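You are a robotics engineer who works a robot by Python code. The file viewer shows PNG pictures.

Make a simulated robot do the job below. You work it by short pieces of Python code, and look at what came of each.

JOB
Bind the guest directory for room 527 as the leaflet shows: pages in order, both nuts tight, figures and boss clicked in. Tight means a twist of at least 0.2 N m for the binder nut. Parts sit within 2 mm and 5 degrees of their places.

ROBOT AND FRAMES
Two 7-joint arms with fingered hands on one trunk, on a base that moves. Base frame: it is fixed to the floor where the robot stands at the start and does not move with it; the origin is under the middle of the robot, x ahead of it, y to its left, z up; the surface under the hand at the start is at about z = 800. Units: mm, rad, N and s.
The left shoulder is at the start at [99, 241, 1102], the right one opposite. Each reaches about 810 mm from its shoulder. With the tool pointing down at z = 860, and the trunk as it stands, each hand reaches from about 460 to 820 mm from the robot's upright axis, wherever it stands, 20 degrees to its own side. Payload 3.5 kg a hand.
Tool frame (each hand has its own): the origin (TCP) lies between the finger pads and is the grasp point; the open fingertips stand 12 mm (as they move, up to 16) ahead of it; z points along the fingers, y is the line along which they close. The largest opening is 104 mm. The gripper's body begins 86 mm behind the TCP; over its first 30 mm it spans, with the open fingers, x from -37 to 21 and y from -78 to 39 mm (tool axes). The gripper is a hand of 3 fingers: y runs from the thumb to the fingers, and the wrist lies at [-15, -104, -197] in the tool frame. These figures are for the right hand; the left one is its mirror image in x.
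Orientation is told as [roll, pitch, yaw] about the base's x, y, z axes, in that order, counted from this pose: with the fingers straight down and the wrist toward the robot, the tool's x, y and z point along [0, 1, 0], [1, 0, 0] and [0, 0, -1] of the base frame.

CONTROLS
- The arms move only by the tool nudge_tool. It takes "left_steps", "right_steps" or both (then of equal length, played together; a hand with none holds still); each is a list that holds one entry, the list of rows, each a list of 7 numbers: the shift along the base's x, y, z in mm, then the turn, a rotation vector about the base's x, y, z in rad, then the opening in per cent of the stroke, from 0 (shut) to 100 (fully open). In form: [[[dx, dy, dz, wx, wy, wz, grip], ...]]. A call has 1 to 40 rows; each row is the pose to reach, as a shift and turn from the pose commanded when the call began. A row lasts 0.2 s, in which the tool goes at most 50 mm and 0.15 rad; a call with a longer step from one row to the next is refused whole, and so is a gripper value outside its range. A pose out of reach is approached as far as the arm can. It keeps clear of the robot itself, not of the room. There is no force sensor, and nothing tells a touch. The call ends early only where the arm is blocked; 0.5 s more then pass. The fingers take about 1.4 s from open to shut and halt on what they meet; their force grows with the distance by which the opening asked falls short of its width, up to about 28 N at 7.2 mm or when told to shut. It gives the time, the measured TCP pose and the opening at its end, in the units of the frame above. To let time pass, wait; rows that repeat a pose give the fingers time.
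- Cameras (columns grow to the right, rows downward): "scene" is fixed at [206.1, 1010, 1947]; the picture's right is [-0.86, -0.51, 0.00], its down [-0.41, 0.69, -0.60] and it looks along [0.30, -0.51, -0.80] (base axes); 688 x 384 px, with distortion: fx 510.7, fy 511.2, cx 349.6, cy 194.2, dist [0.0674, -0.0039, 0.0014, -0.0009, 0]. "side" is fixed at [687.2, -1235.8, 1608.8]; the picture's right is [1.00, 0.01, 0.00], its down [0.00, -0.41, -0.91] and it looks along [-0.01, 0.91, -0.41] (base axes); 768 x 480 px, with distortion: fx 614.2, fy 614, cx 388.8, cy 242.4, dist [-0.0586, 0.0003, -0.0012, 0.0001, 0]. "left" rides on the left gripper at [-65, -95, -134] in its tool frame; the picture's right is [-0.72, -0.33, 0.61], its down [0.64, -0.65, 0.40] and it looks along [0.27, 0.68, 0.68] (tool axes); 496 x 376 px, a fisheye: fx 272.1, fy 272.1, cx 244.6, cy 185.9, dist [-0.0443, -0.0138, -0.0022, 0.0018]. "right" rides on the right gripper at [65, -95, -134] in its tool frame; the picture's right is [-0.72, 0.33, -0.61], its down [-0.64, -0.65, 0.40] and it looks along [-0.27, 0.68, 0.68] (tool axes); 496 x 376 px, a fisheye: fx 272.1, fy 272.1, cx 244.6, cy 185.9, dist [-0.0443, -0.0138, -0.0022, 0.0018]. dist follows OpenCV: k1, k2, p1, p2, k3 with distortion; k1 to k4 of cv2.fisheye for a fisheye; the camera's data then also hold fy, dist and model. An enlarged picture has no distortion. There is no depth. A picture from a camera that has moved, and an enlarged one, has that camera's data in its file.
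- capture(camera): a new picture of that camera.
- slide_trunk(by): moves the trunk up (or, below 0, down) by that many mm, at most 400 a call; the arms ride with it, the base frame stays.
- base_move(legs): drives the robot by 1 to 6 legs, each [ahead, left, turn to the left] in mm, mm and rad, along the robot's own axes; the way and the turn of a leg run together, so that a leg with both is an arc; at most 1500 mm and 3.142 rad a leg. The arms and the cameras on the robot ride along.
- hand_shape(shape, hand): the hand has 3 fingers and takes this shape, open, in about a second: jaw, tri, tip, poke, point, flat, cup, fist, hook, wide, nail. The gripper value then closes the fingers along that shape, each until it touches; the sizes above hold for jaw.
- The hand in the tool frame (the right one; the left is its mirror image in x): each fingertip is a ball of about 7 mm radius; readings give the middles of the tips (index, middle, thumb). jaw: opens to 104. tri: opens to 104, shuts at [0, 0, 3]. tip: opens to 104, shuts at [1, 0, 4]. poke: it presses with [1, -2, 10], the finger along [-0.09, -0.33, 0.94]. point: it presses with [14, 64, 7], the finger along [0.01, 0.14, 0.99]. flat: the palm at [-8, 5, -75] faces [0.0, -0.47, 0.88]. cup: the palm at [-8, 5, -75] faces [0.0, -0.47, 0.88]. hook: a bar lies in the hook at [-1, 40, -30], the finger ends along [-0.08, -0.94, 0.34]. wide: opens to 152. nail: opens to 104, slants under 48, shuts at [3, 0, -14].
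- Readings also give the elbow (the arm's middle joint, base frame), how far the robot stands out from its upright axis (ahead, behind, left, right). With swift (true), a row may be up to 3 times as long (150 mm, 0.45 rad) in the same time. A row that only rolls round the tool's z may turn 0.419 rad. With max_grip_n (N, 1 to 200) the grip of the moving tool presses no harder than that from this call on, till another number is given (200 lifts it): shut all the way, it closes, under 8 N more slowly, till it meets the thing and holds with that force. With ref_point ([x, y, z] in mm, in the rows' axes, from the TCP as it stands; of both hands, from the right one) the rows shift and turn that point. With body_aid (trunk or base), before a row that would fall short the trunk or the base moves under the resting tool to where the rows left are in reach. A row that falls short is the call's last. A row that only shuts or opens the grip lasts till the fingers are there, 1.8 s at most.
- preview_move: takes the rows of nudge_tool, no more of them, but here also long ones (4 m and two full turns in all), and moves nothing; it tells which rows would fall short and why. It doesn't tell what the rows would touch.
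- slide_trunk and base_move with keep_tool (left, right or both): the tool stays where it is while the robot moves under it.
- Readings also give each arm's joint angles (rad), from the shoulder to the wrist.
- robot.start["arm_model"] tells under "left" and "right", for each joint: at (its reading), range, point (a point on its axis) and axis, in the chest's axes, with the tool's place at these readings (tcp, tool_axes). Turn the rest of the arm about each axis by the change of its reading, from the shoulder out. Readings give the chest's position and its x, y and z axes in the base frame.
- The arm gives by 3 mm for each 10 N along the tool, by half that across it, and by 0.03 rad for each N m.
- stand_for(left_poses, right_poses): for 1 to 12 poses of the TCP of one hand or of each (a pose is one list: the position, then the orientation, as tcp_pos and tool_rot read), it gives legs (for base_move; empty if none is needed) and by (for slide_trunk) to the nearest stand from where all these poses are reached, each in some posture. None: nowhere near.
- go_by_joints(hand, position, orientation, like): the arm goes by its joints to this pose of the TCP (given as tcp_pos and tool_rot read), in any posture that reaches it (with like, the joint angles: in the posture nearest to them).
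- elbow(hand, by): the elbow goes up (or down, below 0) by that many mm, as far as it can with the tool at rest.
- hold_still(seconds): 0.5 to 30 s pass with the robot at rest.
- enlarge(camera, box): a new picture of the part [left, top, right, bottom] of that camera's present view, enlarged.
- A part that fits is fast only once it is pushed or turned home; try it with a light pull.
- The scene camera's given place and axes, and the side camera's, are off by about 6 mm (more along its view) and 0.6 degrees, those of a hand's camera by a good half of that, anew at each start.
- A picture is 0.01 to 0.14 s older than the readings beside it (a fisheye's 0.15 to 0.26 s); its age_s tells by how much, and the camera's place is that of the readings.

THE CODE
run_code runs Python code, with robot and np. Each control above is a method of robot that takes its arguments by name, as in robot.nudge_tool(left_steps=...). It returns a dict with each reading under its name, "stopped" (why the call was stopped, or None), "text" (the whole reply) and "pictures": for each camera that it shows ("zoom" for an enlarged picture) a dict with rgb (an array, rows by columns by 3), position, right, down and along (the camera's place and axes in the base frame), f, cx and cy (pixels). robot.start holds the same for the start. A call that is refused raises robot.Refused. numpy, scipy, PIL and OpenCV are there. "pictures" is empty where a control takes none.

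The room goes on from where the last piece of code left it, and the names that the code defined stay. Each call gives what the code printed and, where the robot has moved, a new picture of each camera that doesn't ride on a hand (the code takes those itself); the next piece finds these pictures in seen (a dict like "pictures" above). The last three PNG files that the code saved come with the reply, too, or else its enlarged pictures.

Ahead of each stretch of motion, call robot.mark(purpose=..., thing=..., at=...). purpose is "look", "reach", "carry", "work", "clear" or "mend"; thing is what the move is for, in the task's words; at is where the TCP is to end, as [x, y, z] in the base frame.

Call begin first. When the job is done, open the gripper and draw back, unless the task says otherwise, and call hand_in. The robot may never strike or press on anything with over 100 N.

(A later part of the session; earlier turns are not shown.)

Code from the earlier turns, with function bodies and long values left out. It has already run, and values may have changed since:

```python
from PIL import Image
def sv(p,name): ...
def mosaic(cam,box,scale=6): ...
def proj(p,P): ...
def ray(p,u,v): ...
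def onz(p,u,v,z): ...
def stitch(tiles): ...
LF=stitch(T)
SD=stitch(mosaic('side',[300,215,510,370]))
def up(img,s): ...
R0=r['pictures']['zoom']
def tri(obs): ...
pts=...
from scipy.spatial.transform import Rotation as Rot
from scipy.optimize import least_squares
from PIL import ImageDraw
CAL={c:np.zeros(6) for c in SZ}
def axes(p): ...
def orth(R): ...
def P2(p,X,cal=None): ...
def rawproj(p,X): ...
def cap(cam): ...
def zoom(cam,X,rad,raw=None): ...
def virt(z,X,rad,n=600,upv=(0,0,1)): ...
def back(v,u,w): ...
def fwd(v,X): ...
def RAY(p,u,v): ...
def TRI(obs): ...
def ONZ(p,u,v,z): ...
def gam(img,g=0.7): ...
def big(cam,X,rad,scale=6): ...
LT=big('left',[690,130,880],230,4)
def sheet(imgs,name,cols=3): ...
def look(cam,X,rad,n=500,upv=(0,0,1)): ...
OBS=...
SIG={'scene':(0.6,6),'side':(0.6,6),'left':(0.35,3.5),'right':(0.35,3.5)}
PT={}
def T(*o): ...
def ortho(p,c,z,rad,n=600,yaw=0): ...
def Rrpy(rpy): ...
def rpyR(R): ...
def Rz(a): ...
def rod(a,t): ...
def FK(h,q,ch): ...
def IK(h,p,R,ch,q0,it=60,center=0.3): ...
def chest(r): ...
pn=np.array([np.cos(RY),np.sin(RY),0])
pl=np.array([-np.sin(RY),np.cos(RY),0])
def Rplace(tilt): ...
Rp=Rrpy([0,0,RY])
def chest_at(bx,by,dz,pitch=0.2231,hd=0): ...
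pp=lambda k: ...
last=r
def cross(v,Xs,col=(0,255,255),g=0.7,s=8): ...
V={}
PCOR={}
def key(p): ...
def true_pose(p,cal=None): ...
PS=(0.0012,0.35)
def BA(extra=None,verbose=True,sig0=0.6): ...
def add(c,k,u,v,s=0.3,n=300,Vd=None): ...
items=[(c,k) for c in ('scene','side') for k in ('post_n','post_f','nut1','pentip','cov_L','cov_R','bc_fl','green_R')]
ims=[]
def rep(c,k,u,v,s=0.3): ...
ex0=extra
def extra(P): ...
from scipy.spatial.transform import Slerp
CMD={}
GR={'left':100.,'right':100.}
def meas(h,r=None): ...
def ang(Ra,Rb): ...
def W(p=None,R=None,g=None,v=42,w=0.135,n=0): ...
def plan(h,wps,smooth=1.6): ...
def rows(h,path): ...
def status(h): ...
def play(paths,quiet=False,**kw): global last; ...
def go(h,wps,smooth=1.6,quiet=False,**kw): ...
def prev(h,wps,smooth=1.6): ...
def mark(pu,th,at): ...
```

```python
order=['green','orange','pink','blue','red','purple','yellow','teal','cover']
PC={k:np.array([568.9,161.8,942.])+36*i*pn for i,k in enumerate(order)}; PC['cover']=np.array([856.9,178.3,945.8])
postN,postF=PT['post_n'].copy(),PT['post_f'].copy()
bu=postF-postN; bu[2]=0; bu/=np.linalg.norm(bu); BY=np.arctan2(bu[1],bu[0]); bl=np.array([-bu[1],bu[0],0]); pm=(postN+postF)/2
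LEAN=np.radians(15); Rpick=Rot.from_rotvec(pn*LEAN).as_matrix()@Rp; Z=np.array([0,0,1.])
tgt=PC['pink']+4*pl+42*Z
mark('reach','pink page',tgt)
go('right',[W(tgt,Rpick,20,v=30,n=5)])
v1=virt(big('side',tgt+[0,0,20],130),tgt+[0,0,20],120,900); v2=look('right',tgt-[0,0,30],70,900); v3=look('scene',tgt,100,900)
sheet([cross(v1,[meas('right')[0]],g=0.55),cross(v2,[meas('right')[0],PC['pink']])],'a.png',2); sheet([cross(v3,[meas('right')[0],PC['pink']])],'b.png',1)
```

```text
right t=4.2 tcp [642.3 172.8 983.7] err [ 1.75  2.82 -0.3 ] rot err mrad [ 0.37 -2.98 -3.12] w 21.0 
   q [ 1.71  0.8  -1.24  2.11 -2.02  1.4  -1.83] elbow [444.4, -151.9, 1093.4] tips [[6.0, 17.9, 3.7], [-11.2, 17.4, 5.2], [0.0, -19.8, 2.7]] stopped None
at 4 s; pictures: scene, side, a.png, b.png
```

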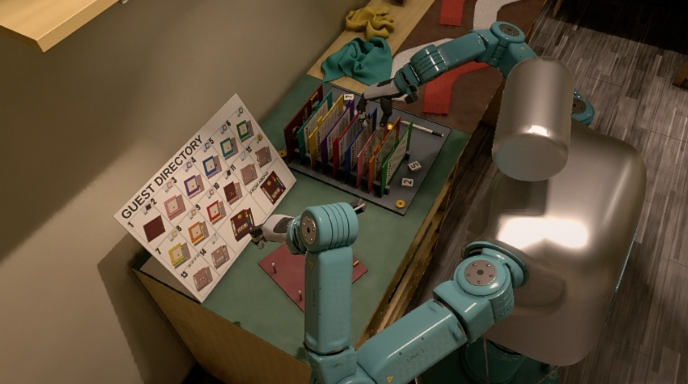

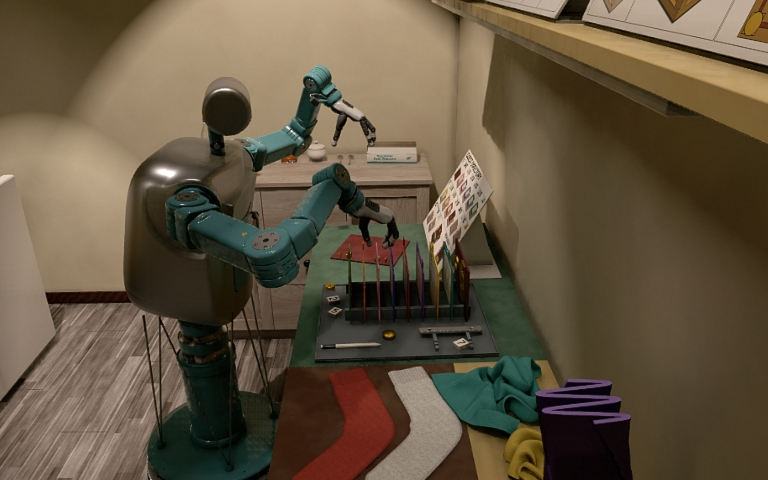

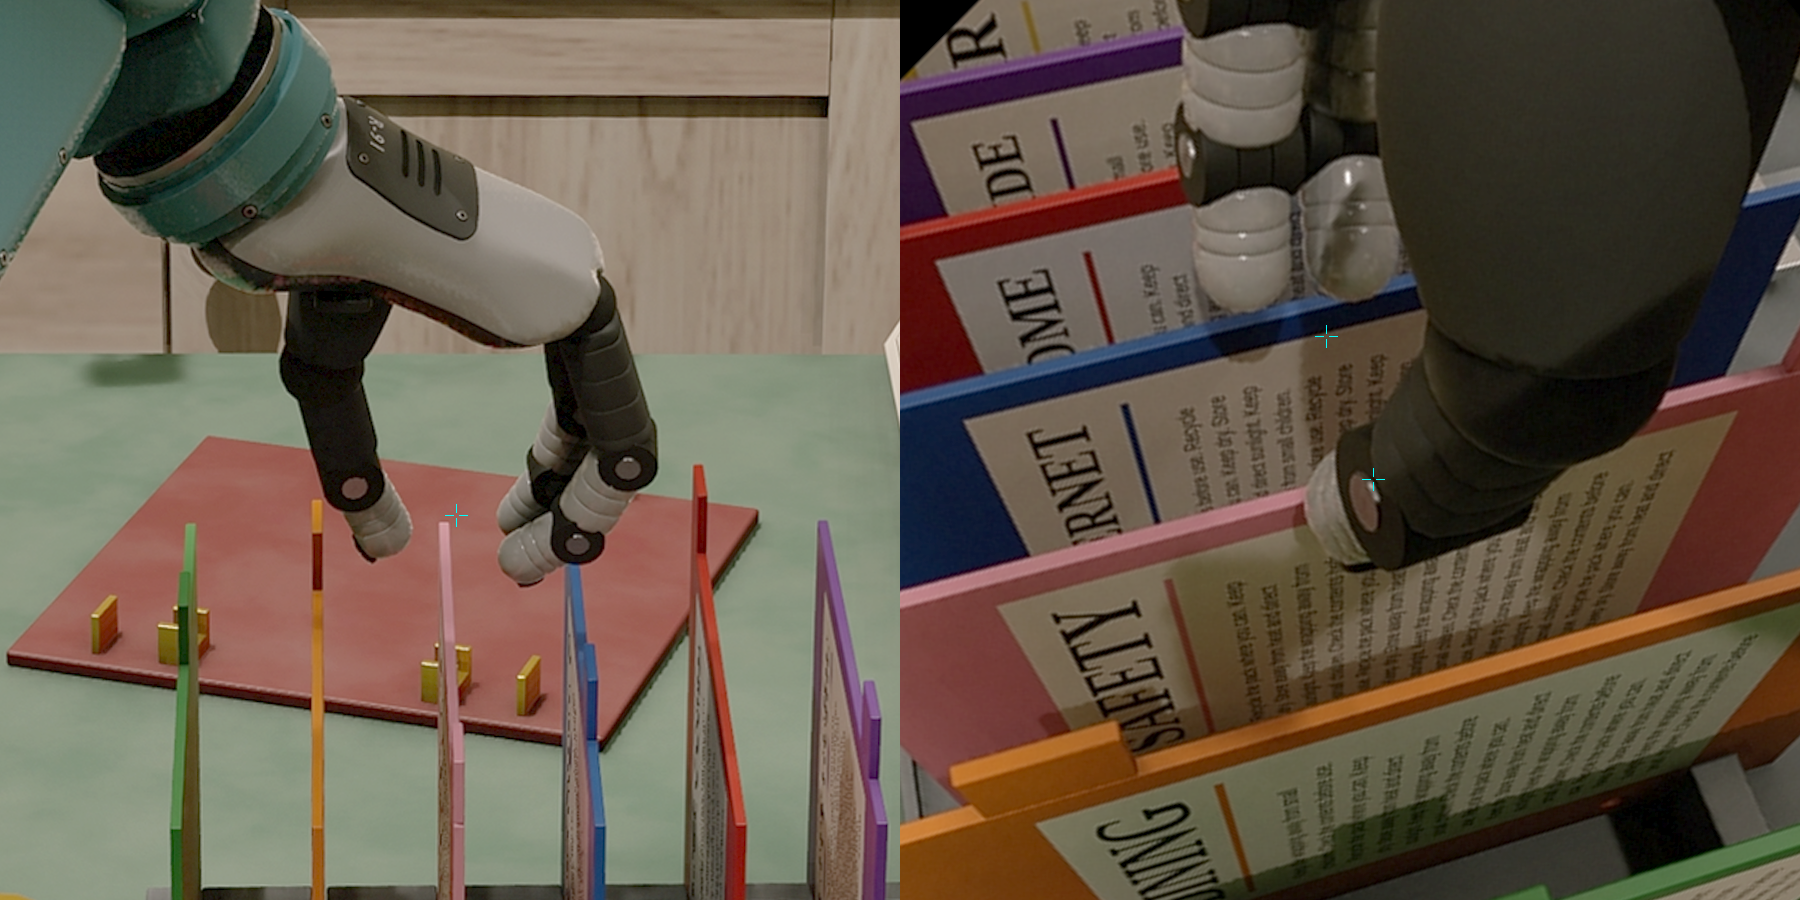

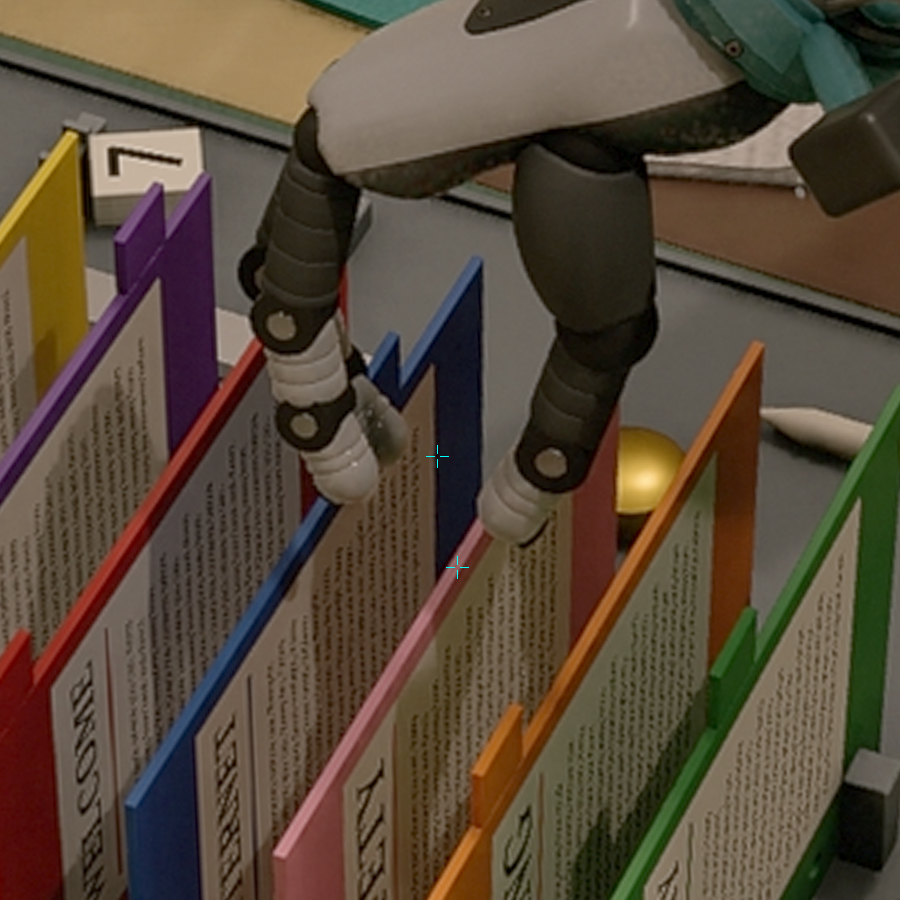

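```python
def sync(h): CMD[h]=meas(h)
sync('right')
def Rpk(lean=12,pitch=5): return Rot.from_rotvec(-pl*np.radians(pitch)).as_matrix()@Rot.from_rotvec(pn*np.radians(lean)).as_matrix()@Rp
Rpick=Rpk(); print(Rpick[:,2])
tgt=PC['pink']+4*pl+19*Z-0.5*pn
mark('reach','pink page',tgt)
go('right',[W(tgt,Rpick,10,v=15,n=1.5)])
def tips(h):
    p,R=meas(h); return p+np.array(last[h+'_fingertips'])@R.T
print('tips rel page (n,l,z)',(tips('right')-PC['pink'])@np.stack([pn,pl,Z],1))
v1=look('side',tgt+[0,0,0],60,900); v2=look('scene',tgt,60,900)
M=[PC['pink']+4*pl,PC['blue']-10*pl-1.5*pn,PC['orange']+1.5*pn,*tips('right')]
sheet([cross(v1,M,g=0.55),cross(v2,M)],'a.png',2)
```

```text
[ 0.07  0.21 -0.97]
right t=5.6 tcp [640.5 166.9 960.8] err [ 0.45 -3.05 -0.2 ] rot err mrad [0.48 1.3  6.93] w 12.1 
   q [ 1.67  0.82 -1.29  2.2  -2.18  1.39 -1.78] elbow [437.3, -156.7, 1080.2] tips [[6.6, 9.6, 2.8], [-10.9, 12.1, 2.7], [-0.3, -9.7, 2.7]] stopped None
tips rel page (n,l,z) [[ 9.41  8.04 18.27]
 [12.32 -9.08 14.94]
 [-9.66  1.14 15.27]]
at 6 s; pictures: scene, side, a.png
```

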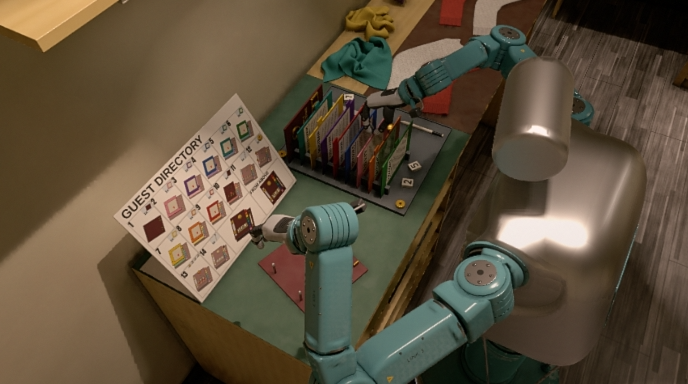

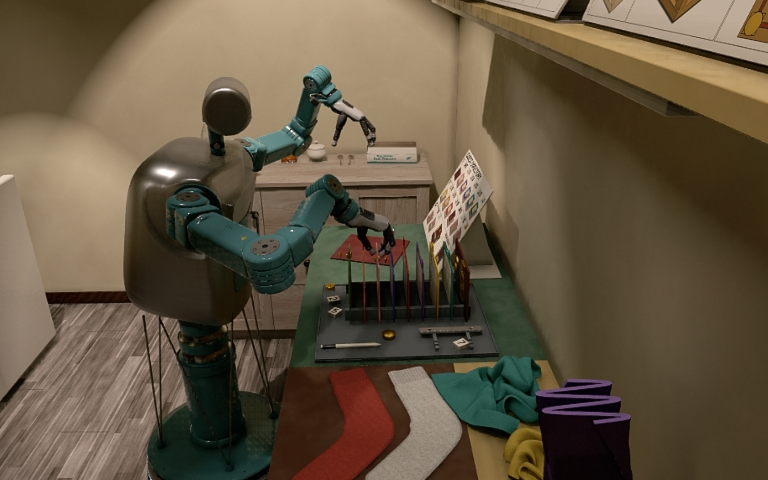

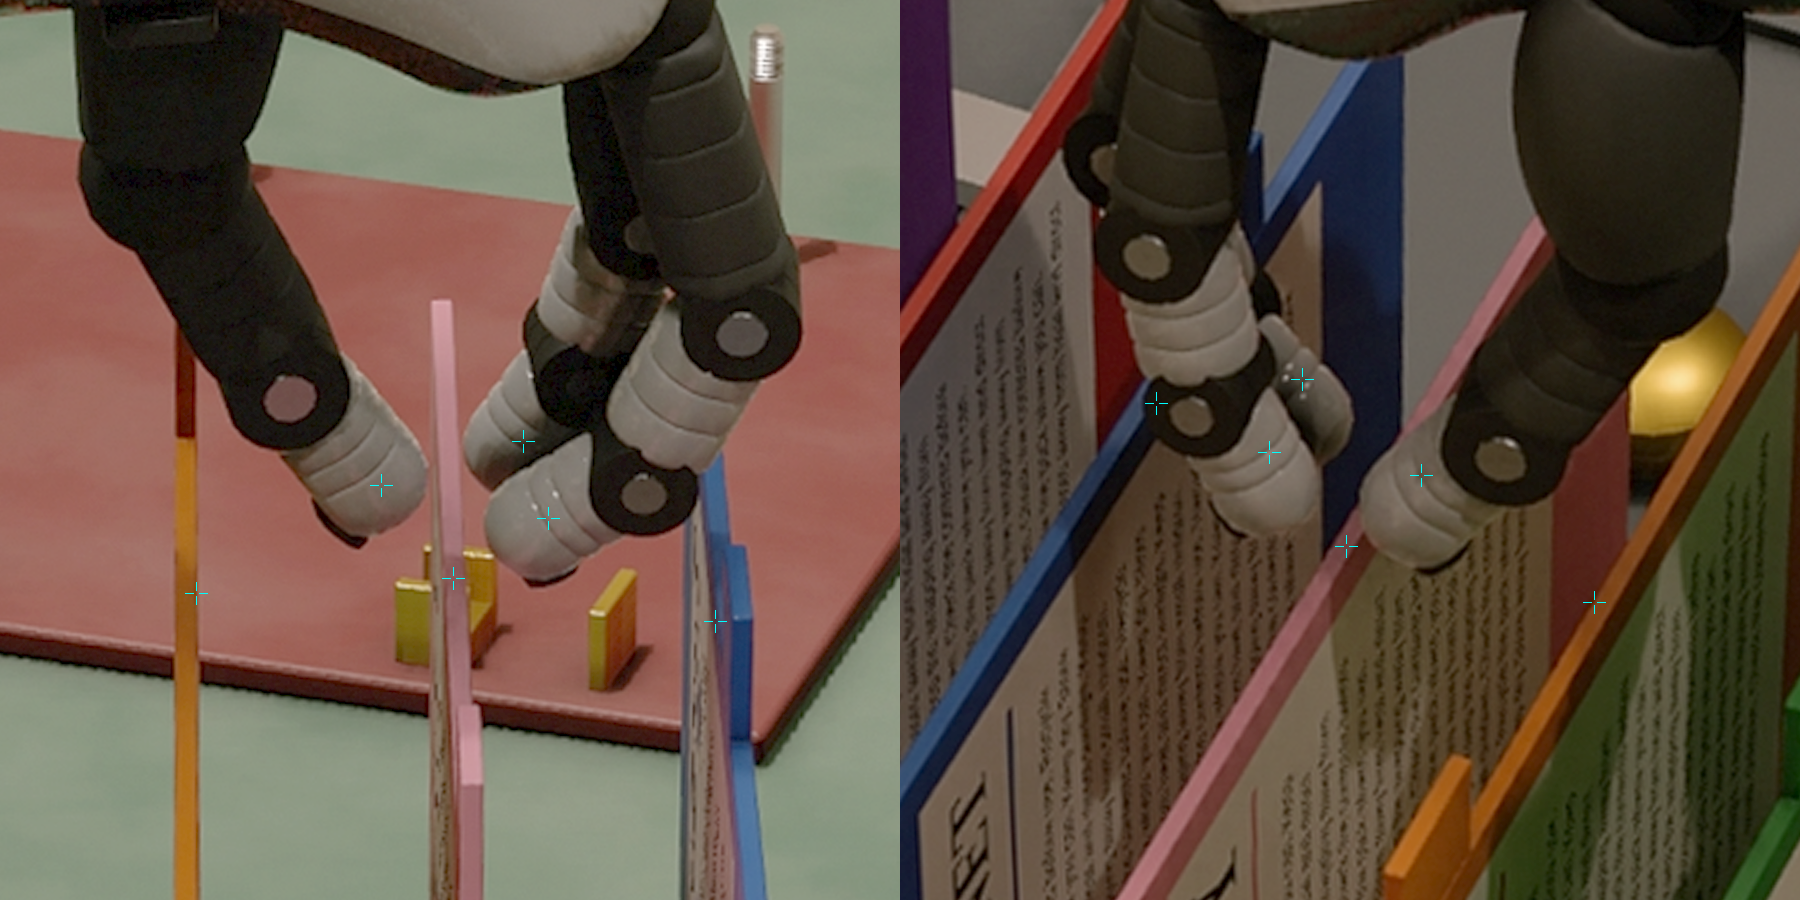

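```python
r=robot.capture(camera='side'); print([k for k in r.keys()])
sync('right')
Rpick=Rpk(8,5)
tgt=PC['pink']+2.5*pl-5.5*Z-0.2*pn
mark('reach','pink page',tgt)
go('right',[W(tgt,Rpick,None,v=9)],smooth=1)
def grip(h,g,**kw):
    return play({h:[(CMD[h][0],CMD[h][1],g)]},**kw)
grip('right',0)
print('tips rel page (n,l,z)',(tips('right')-PC['pink'])@np.stack([pn,pl,Z],1))
v1=look('side',tgt+[0,0,0],60,900); v2=look('scene',tgt,60,900)
M=[PC['pink']+4*pl,PC['blue']-10*pl-1.5*pn,PC['orange']+1.5*pn,*tips('right')]
sheet([cross(v1,M,g=0.55),cross(v2,M)],'a.png',2)
```

```text
['stopped', 'text', 'taken', 'pictures']
right t=6.8 tcp [640.6 169.5 936.3] err [ 0.17  1.03 -0.2 ] rot err mrad [-3.56 -0.94 -2.44] w 8.8 
   q [ 1.65  0.78 -1.35  2.2  -2.27  1.44 -1.76] elbow [447.5, -146.8, 1076.5] tips [[6.1, 11.7, 4.6], [-10.7, 12.8, 4.1], [0.1, -13.1, 2.8]] stopped None
right t=7.7 tcp [640.7 169.2 936.4] err [ 0.27  0.73 -0.1 ] rot err mrad [-3.56 -0.94 -2.44] w 0.1 
   q [ 1.65  0.78 -1.34  2.2  -2.27  1.44 -1.76] elbow [445.7, -146.5, 1073.2] tips [[7.0, 6.1, 3.8], [-11.3, 7.4, 4.5], [0.0, -6.1, 2.7]] stopped None
tips rel page (n,l,z) [[  6.45  10.65  -7.87]
 [  7.98  -7.39 -10.92]
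 [ -5.73   3.6   -8.8 ]]
at 8 s; pictures: scene, side, a.png
```

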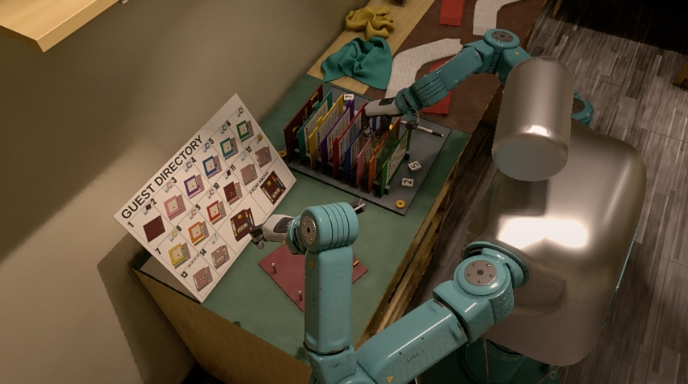

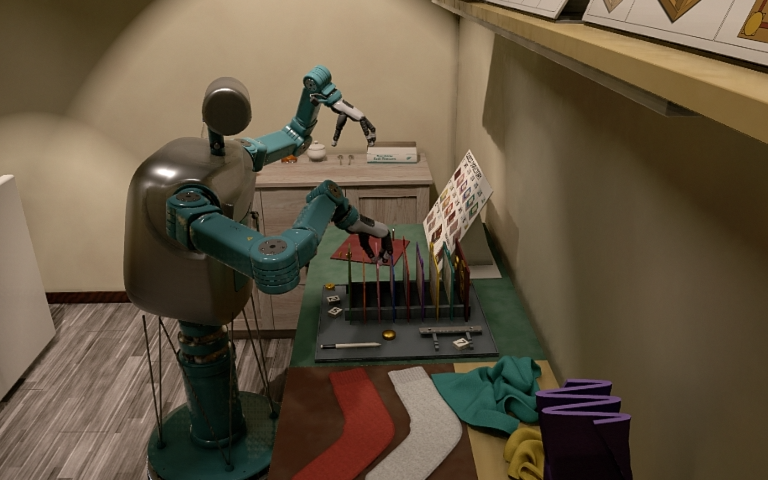

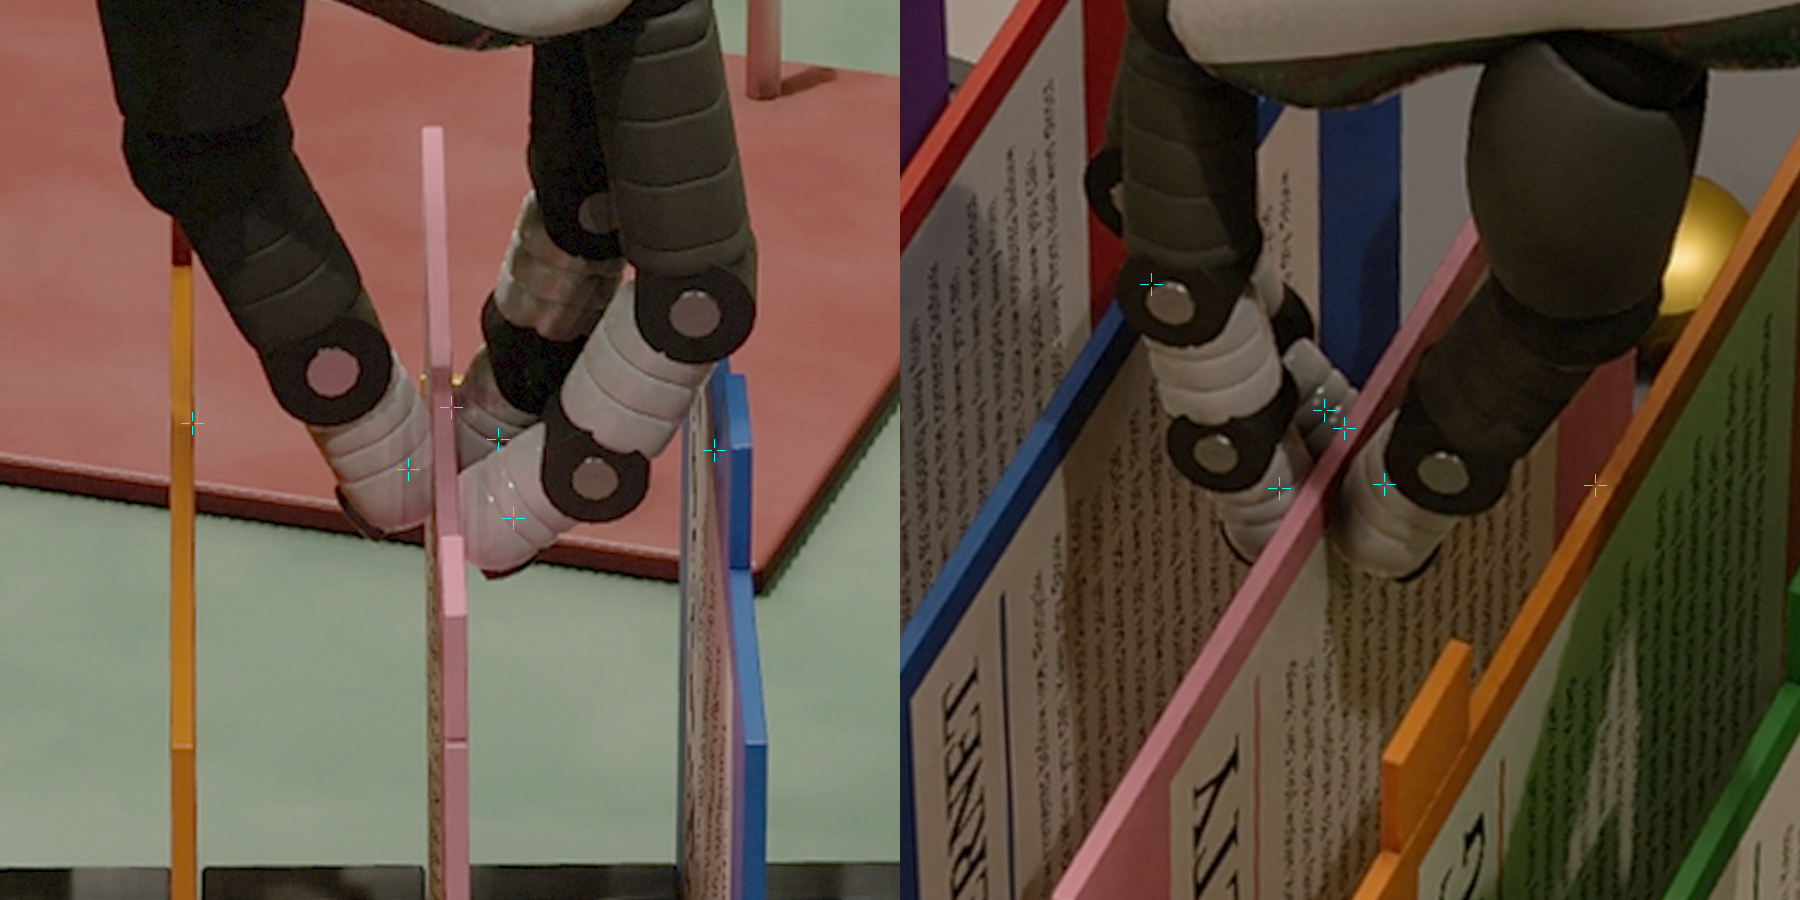

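```python
Rrack=np.stack([pl,-Z,-pn],1)
def page_in_tool(k):
    p,R=meas('right'); o=PC[k]-(123.5 if k!='cover' else 123.5)*Z
    return R.T@(o-p),R.T@Rrack
def Rbook(th):
    th=np.radians(th); l=bl*np.cos(th)-Z*np.sin(th); return np.stack([bu,l,np.cross(bu,l)],1)
def tool_for(G,o,Rg):
    R=Rg@G[1].T; return o-R@G[0],R
leafB=np.array([TRI([(LF,577,1301),(SD,741,48)])[0],PT['leaf_br']]); 
lt=TRI([(LF,778,51),back(virt(LT,[690,130,880],260,1300),0,0)])[0] if False else None
print(leafB)
G=page_in_tool('pink'); print(G)
def carry_wps(k,G,hz=25,th=9,lift=158):
    p,R=CMD['right']; ph,Rh=tool_for(G,pm+hz*Z,Rbook(th))
    top=p+lift*Z
    Rm=Slerp([0,1],Rot.from_matrix([R,Rh]))(0.62).as_matrix()
    mid=np.array([0.62*ph[0]+0.38*top[0],0.38*top[1]+0.62*ph[1],1050.])
    return [W(p+35*Z,v=22),W(top,v=42),W(mid,Rm),W(ph,Rh,v=30,w=0.12)]
PG=np.array([[a,b,0] for a in np.linspace(-102,102,9) for b in (15,-55,-124,-142)],float)
HP=np.array([[0,0,10],[-18,47,-31],[10,45,-31],[0,40,-86],[65,-95,-134],[85,-110,-150],[0,-35,-10],[-15,-50,-170]],float)
def boxd(X,lo,hi): return np.linalg.norm(np.maximum(np.maximum(lo-X,X-hi),0),axis=-1)
def check(path,G,q0=None,h='right'):
    q=np.array(q0 if q0 is not None else last[h+'_joint angles']); ch=chest(last)
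    for i,(p,R,g) in enumerate(path):
        X=p+(G[0]+PG@G[1].T)@R.T; H=p+HP@R.T
        q,e,m,ps=IK(h,p,R,ch,q,it=14,center=0.03)
        lo,hi=np.array([560,60,800]),np.array([865,282,961])
        print(i,p.round(),'page-rack %.0f hand-rack %.0f zmin %.0f xmax(y>300) %.0f'%(boxd(X,lo,hi).min(),boxd(H,lo,hi).min(),X[:,2].min(),np.max(X[X[:,1]>300,0],initial=0)),'ik %.0f %.2f'%(e,m),ps[3].round(),ps[5].round())
sync('right'); wp=carry_wps('pink',G); check(plan('right',wp,2.5),G); prev('right',wp,2.5)
```

```text
[[781.6  740.78 802.52]
 [798.53 320.51 804.04]]
(array([-19.11, -10.46, 115.91]), array([[ 0.99, -0.14,  0.01],
       [-0.  , -0.09, -1.  ],
       [ 0.14,  0.99, -0.09]]))
0 [641. 169. 941.] page-rack 0 hand-rack 0 zmin 808 xmax(y>300) 0 ik 0 0.32 [ 449. -146. 1082.] [ 522.  121. 1125.]
1 [641. 169. 955.] page-rack 0 hand-rack 0 zmin 822 xmax(y>300) 0 ik 0 0.32 [ 450. -146. 1093.] [ 522.  121. 1138.]
2 [641. 169. 981.] page-rack 0 hand-rack 10 zmin 848 xmax(y>300) 0 ik 0 0.34 [ 451. -145. 1111.] [ 522.  121. 1164.]
3 [ 641.  169. 1016.] page-rack 0 hand-rack 45 zmin 883 xmax(y>300) 0 ik 0 0.37 [ 451. -142. 1133.] [ 522.  121. 1200.]
4 [ 641.  170. 1055.] page-rack 0 hand-rack 84 zmin 921 xmax(y>300) 0 ik 0 0.43 [ 451. -137. 1157.] [ 522.  121. 1238.]
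5 [ 640.  177. 1079.] page-rack 0 hand-rack 109 zmin 943 xmax(y>300) 0 ik 0 0.46 [ 453. -128. 1174.] [ 524.  127. 1264.]
6 [ 638.  190. 1089.] page-rack 0 hand-rack 118 zmin 948 xmax(y>300) 0 ik 0 0.45 [ 457. -118. 1185.] [ 527.  138. 1276.]
7 [ 636.  208. 1086.] page-rack 0 hand-rack 115 zmin 940 xmax(y>300) 652 ik 0 0.45 [ 463. -106. 1189.] [ 531.  152. 1275.]
8 [ 634.  227. 1081.] page-rack 0 hand-rack 111 zmin 932 xmax(y>300) 660 ik 0 0.46 [ 469.  -94. 1192.] [ 534.  166. 1272.]
9 [ 631.  246. 1077.] page-rack 0 hand-rack 107 zmin 927 xmax(y>300) 668 ik 0 0.47 [ 474.  -83. 1194.] [ 538.  179. 1269.]
10 [ 629.  265. 1073.] page-rack 0 hand-rack 103 zmin 923 xmax(y>300) 676 ik 0 0.49 [ 479.  -72. 1195.] [ 540.  192. 1265.]
11 [ 627.  283. 1069.] page-rack 6 hand-rack 100 zmin 922 xmax(y>300) 683 ik 0 0.51 [ 484.  -61. 1194.] [ 543.  205. 1261.]
12 [ 624.  302. 1065.] page-rack 21 hand-rack 99 zmin 922 xmax(y>300) 690 ik 0 0.54 [ 488.  -50. 1193.] [ 544.  217. 1255.]
13 [ 622.  321. 1060.] page-rack 31 hand-rack 89 zmin 924 xmax(y>300) 695 ik 0 0.57 [ 493.  -40. 1191.] [ 545.  229. 1249.]
14 [ 620.  340. 1056.] page-rack 59 hand-rack 80 zmin 929 xmax(y>300) 700 ik 0 0.60 [ 497.  -30. 1188.] [ 545.  240. 1242.]
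15 [ 618.  358. 1049.] page-rack 67 hand-rack 71 zmin 931 xmax(y>300) 703 ik 0 0.64 [ 501.  -20. 1183.] [ 545.  252. 1232.]
16 [ 615.  376. 1036.] page-rack 75 hand-rack 65 zmin 929 xmax(y>300) 705 ik 0 0.68 [ 505.  -11. 1174.] [ 543.  263. 1215.]
17 [ 613.  393. 1016.] page-rack 85 hand-rack 65 zmin 921 xmax(y>300) 706 ik 0 0.65 [ 509.   -2. 1161.] [ 541.  274. 1192.]
18 [611. 410. 995.] page-rack 100 hand-rack 51 zmin 911 xmax(y>300) 706 ik 0 0.62 [ 513.    7. 1145.] [ 538.  285. 1166.]
19 [609. 426. 973.] page-rack 120 hand-rack 51 zmin 902 xmax(y>300) 710 ik 0 0.59 [ 517.   18. 1129.] [ 535.  297. 1139.]
20 [607. 443. 951.] page-rack 135 hand-rack 68 zmin 893 xmax(y>300) 717 ik 0 0.55 [ 518.   29. 1110.] [ 531.  309. 1113.]
21 [605. 460. 929.] page-rack 142 hand-rack 83 zmin 885 xmax(y>300) 723 ik 0 0.51 [ 519.   42. 1091.] [ 526.  321. 1086.]
22 [603. 475. 909.] page-rack 149 hand-rack 78 zmin 878 xmax(y>300) 729 ik 0 0.47 [ 517.   53. 1071.] [ 522.  333. 1062.]
23 [602. 485. 897.] page-rack 154 hand-rack 82 zmin 873 xmax(y>300) 732 ik 0 0.44 [ 515.   61. 1059.] [ 518.  341. 1046.]
24 [602. 489. 892.] page-rack 156 hand-rack 84 zmin 871 xmax(y>300) 733 ik 0 0.43 [ 514.   65. 1054.] [ 517.  344. 1040.]
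25 rows: every row is in reach
right fingertips at the last pose, as now bent (base frame): [[608.0, 487.0, 885.0], [592.0, 494.0, 884.0], [602.0, 492.0, 897.0]]
at 8 s; pictures: scene, side
```

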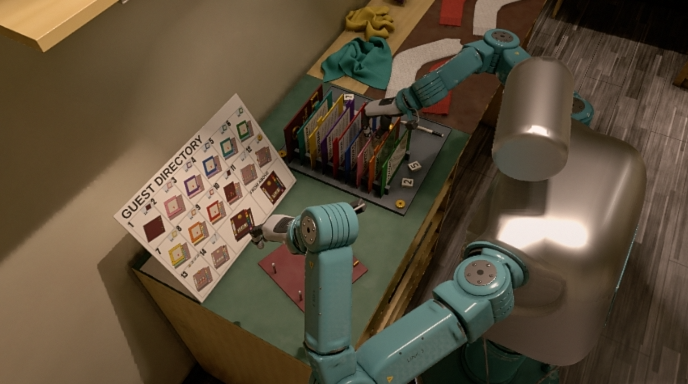

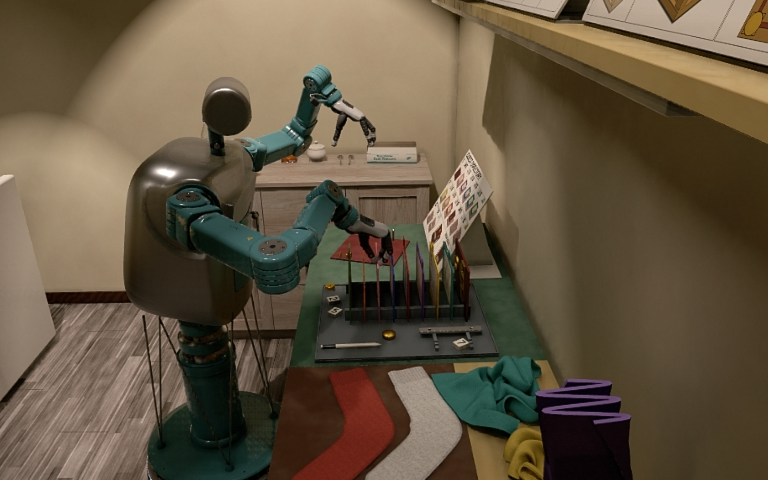

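```python
left_in=set(order); left_in.discard('pink')
TABO={'red':83,'orange':59,'yellow':35.5,'green':12,'teal':-12,'blue':-35.5,'purple':-59,'pink':-83}
RM=np.stack([pn,pl,Z],1); O0=PC['green']*[1,1,0]
def obstacles():
    B=[(np.array([-14,-85,800]),np.array([300,85,837]))]
    for k in left_in:
        c=(PC[k]-O0)@RM; hw=102 if k=='cover' else 94.5
        B.append((np.array([c[0]-(7 if k=='cover' else 1.5),c[1]-hw,800]),np.array([c[0]+2,c[1]+hw,c[2]])))
        if k in TABO: B.append((np.array([c[0]-1.5,c[1]+TABO[k]-11.5,800]),np.array([c[0]+1.5,c[1]+TABO[k]+11.5,c[2]+18])))
    return B
def clear(X):
    Y=(X-O0)@RM; return min(boxd(Y,lo,hi).min() for lo,hi in obstacles())
PG=np.array([[a,b,0] for a in np.linspace(-96,96,33) for b in np.linspace(12,-124,18)],float)
def check(path,G,h='right'):
    q=np.array(last[h+'_joint angles']); ch=chest(last); o=[]
    for i,(p,R,g) in enumerate(path):
        X=p+(G[0]+PG@G[1].T)@R.T if G else p[None]; H=p+HP@R.T
        q,e,m,ps=IK(h,p,R,ch,q,it=14,center=0.03)
        fa=np.linspace(ps[3],ps[5],12)
        o.append([clear(X),clear(H),clear(fa),X[:,2].min(),np.max(X[X[:,1]>310,0],initial=0),e,m*100])
    o=np.array(o).round().astype(int)
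    for n,c in zip(('page','hand','forearm','zmin','xmax','ikerr','marg'),o.T): print('%-8s'%n,' '.join('%4d'%a for a in c))
def carry_wps(k,G,hz=25,th=9,lift=170,z1=1128,z2=1040):
    p,R=CMD['right']; ph,Rh=tool_for(G,pm+hz*Z,Rbook(th))
    top=p+lift*Z; sl=Slerp([0,1],Rot.from_matrix([R,Rh]))
    m1=np.array([0.55*ph[0]+0.45*top[0],290,z1]); m2=np.array([0.9*ph[0]+0.1*top[0],425,z2])
    return [W(p+30*Z,v=20),W(top,v=45),W(m1,sl(0.25).as_matrix(),v=45),W(m2,sl(0.7).as_matrix()),W(ph,Rh,v=32,w=0.12)]
wp=carry_wps('pink',G); check(plan('right',wp,2.0),G); prev('right',wp,2.0)
```

```text
page        0    0   23   34   33   34   31   23   28   35   45   71   93  110  123  137  155  170  183  186  186  190  192  193
hand        7   23   48   76  114  140  147  151  159  166  168  154  142  134  131  128  130  119  107  106  117  117  113  113
forearm   176  192  222  262  294  312  318  320  321  319  314  306  297  285  273  260  246  227  204  179  154  129  112  105
zmin      812  828  860  902  944  969  975  975  978  976  970  962  955  951  948  947  945  937  924  910  897  884  875  872
xmax        0    0    0    0    0    0  633  645  649  655  661  668  674  680  685  688  691  693  697  705  712  720  724  726
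ikerr       0    0    0    0    0    0    0    0    0    0    0    0    0    0    0    0    0    0    0    0    0    0    0    0
marg       32   32   35   40   47   43   41   41   41   42   45   49   53   58   62   59   56   54   53   51   48   46   44   43
24 rows: every row is in reach
right fingertips at the last pose, as now bent (base frame): [[608.0, 487.0, 885.0], [592.0, 494.0, 884.0], [602.0, 492.0, 897.0]]
at 8 s; pictures: scene, side
```

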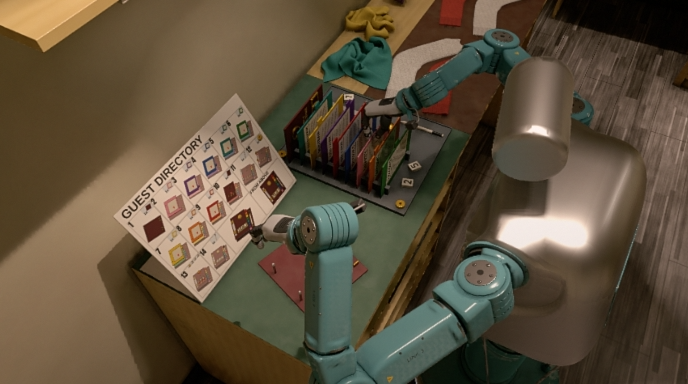

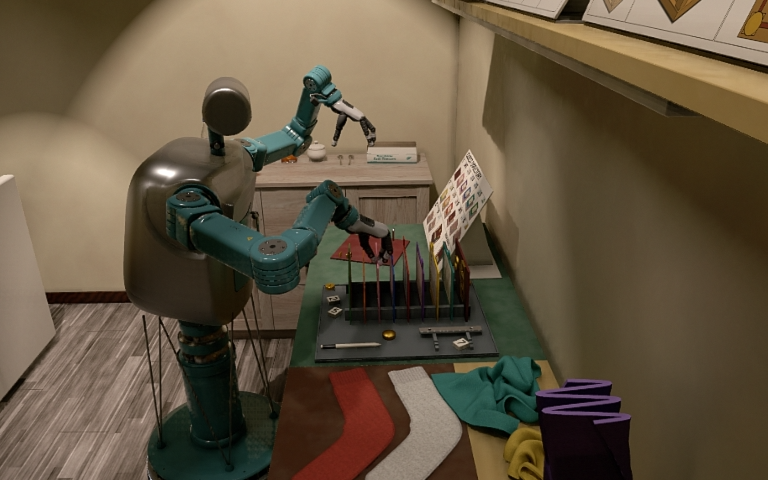

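```python
wp=carry_wps('pink',G,hz=60)
mark('carry','pink page',wp[-1]['p'])
go('right',wp,2.0)
def gpose(G,h='right'):
    p,R=meas(h); return p+R@G[0],R@G[1]
def feats(o,Rg,t=1.5,hw=94.5,wd=123.5):
    return o+np.array([[-50,0,t],[50,0,t],[-hw,11,t],[hw,11,t],[-hw,-wd,t],[hw,-wd,t]])@Rg.T
o,Rg=gpose(G); F=feats(o,Rg); c=o-55*Rg[:,1]
vs=[look(cam,c,130,800) for cam in ('right','left','scene','side')]
sheet([cross(v,F) for v in vs],'a.png',2)
```

```text
right t=12.9 tcp [599.9 488.6 925.3] err [-1.63  0.06 -1.41] rot err mrad [ 3.32 -0.39 -0.49] w 0.1 
   q [ 1.45  0.01 -1.33  1.72 -2.22  1.24  0.47] elbow [501.8, 70.0, 1004.5] tips [[5.4, 6.0, 4.0], [-11.6, 6.3, 4.5], [0.1, -4.8, 3.6]] stopped None
at 13 s; pictures: scene, side, a.png
```

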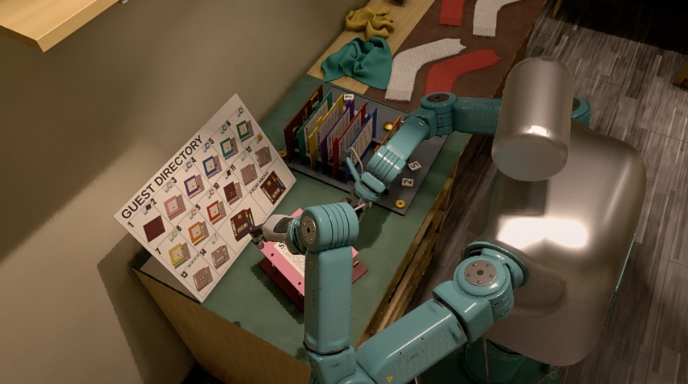

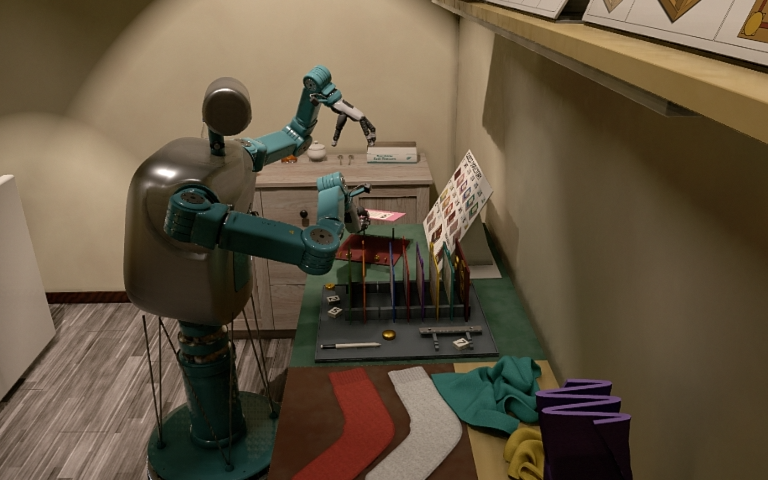

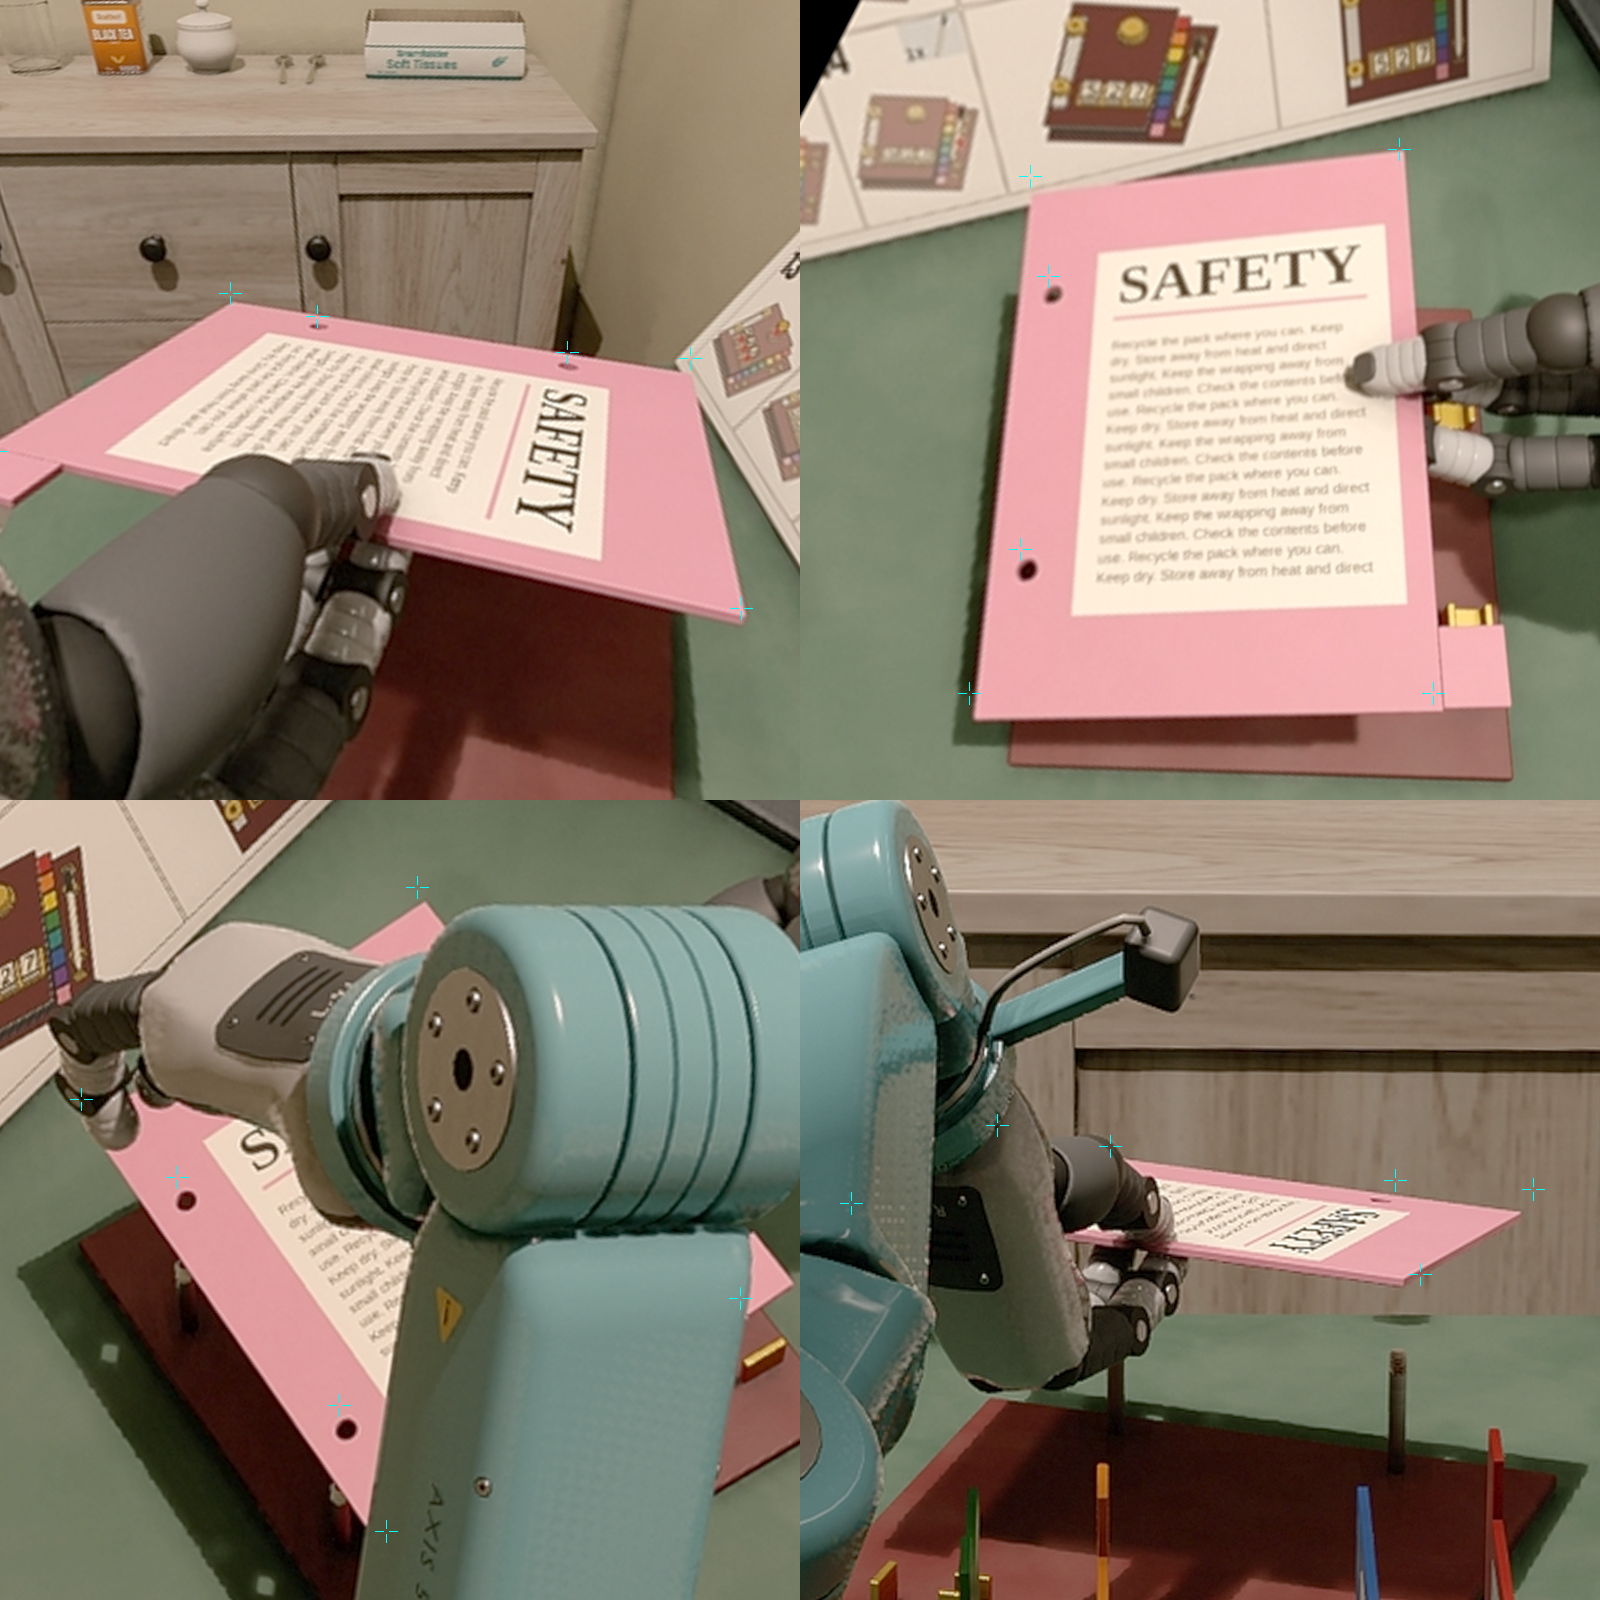

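```python
u_,l_,n_=Rg.T
F=feats(o-4*u_-6*n_*0.8,Rg)
PV={}; ims=[]
for cam,idx in (('left',(0,1,5,4)),('scene',(0,1,5,4)),('right',(0,1,5,3))):
    for i in idx:
        PV[cam,i]=look(cam,F[i],12,350); ims.append(cross(PV[cam,i],F[i],g=0.8))
sheet(ims,'a.png',4)
```

```text
at 13 s; pictures: a.png
```

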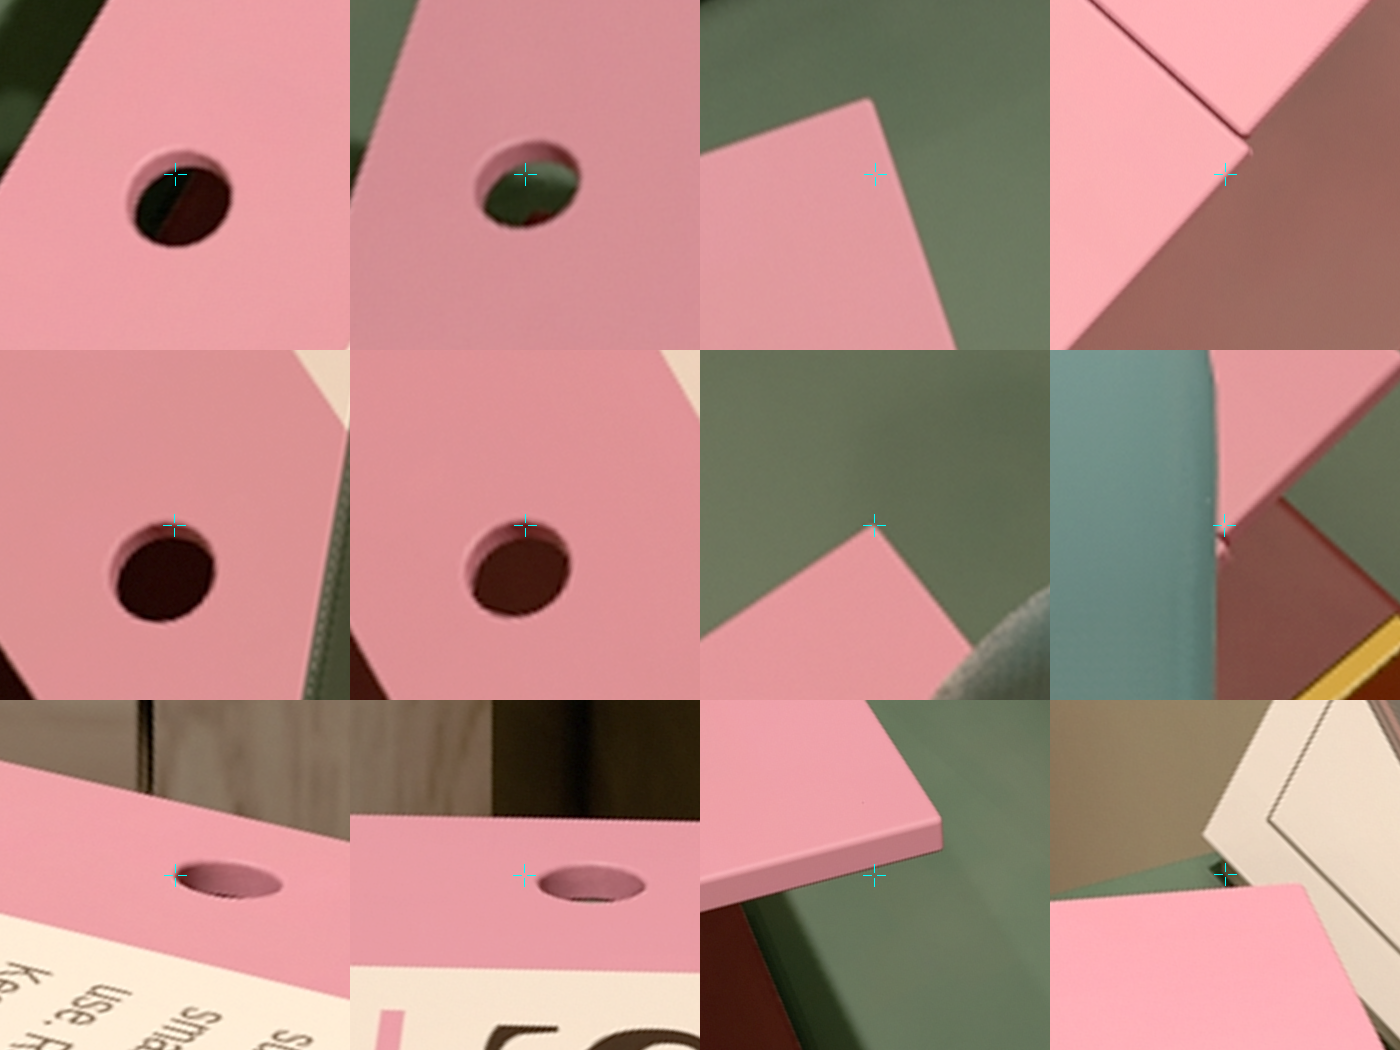

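```python
def pk(c,i,u,v,n=350): return back(PV[c,i],u%n,v%n)
ob={0:[pk('left',0,179.5,196),pk('scene',0,163,571),pk('right',0,229,879)],1:[pk('left',1,527.5,183),pk('scene',1,518,567),pk('right',1,592,883)],5:[pk('left',5,872,97),pk('scene',5,875,523),pk('right',5,941,819)]}
for i,o_ in ob.items(): print(i,*TRI(o_),'LS',*TRI(o_[:2]),'LR',*TRI([o_[0],o_[2]]))
A,B,C=[TRI(ob[i])[0] for i in (0,1,5)]
print(np.linalg.norm(A-B)); u=(B-A)/np.linalg.norm(B-A); w=C-(A+B)/2; print('u,l of corner',w@u,np.linalg.norm(w-u*(w@u)))
l=-(w-u*(w@u)); l/=np.linalg.norm(l); print('tilt',np.degrees(np.arcsin(-l[2])),'roll',np.degrees(np.arcsin(u[2])),'yaw',np.degrees(np.arctan2(u[1],u[0])-BY),(A+B)/2-pm)
# back cover still in place?
ims=[cross(look('scene',PT[k],12,350),PT[k]) for k in ('post_n','post_f','bc_fl')]+[cross(look('left',PT['bc_nl'],12,350),PT['bc_nl'])]; sheet(ims,'a.png',4)
```

```text
0 [577.82 617.2  901.44] [2.1  1.73 3.09] LS [578.27 615.93 895.77] [0.16 0.16] LR [578.46 616.19 902.71] [2.39 2.39]
1 [675.25 588.67 900.71] [0.82 2.62 3.18] LS [673.97 588.5  899.71] [1.11 1.11] LR [676.35 588.31 901.42] [1.91 1.91]
5 [684.77 457.77 925.64] [1.56 3.67 2.29] LS [678.32 462.34 934.37] [2.25 2.25] LR [685.98 456.97 926.99] [0.54 0.54]
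101.52119229985888
u,l of corner 96.5054433684374 125.51211819049666
tilt 11.609886773655253 roll -0.41273651706403597 yaw -0.29774546301946614 [-4.06  1.57 52.7 ]
at 13 s; pictures: a.png
```

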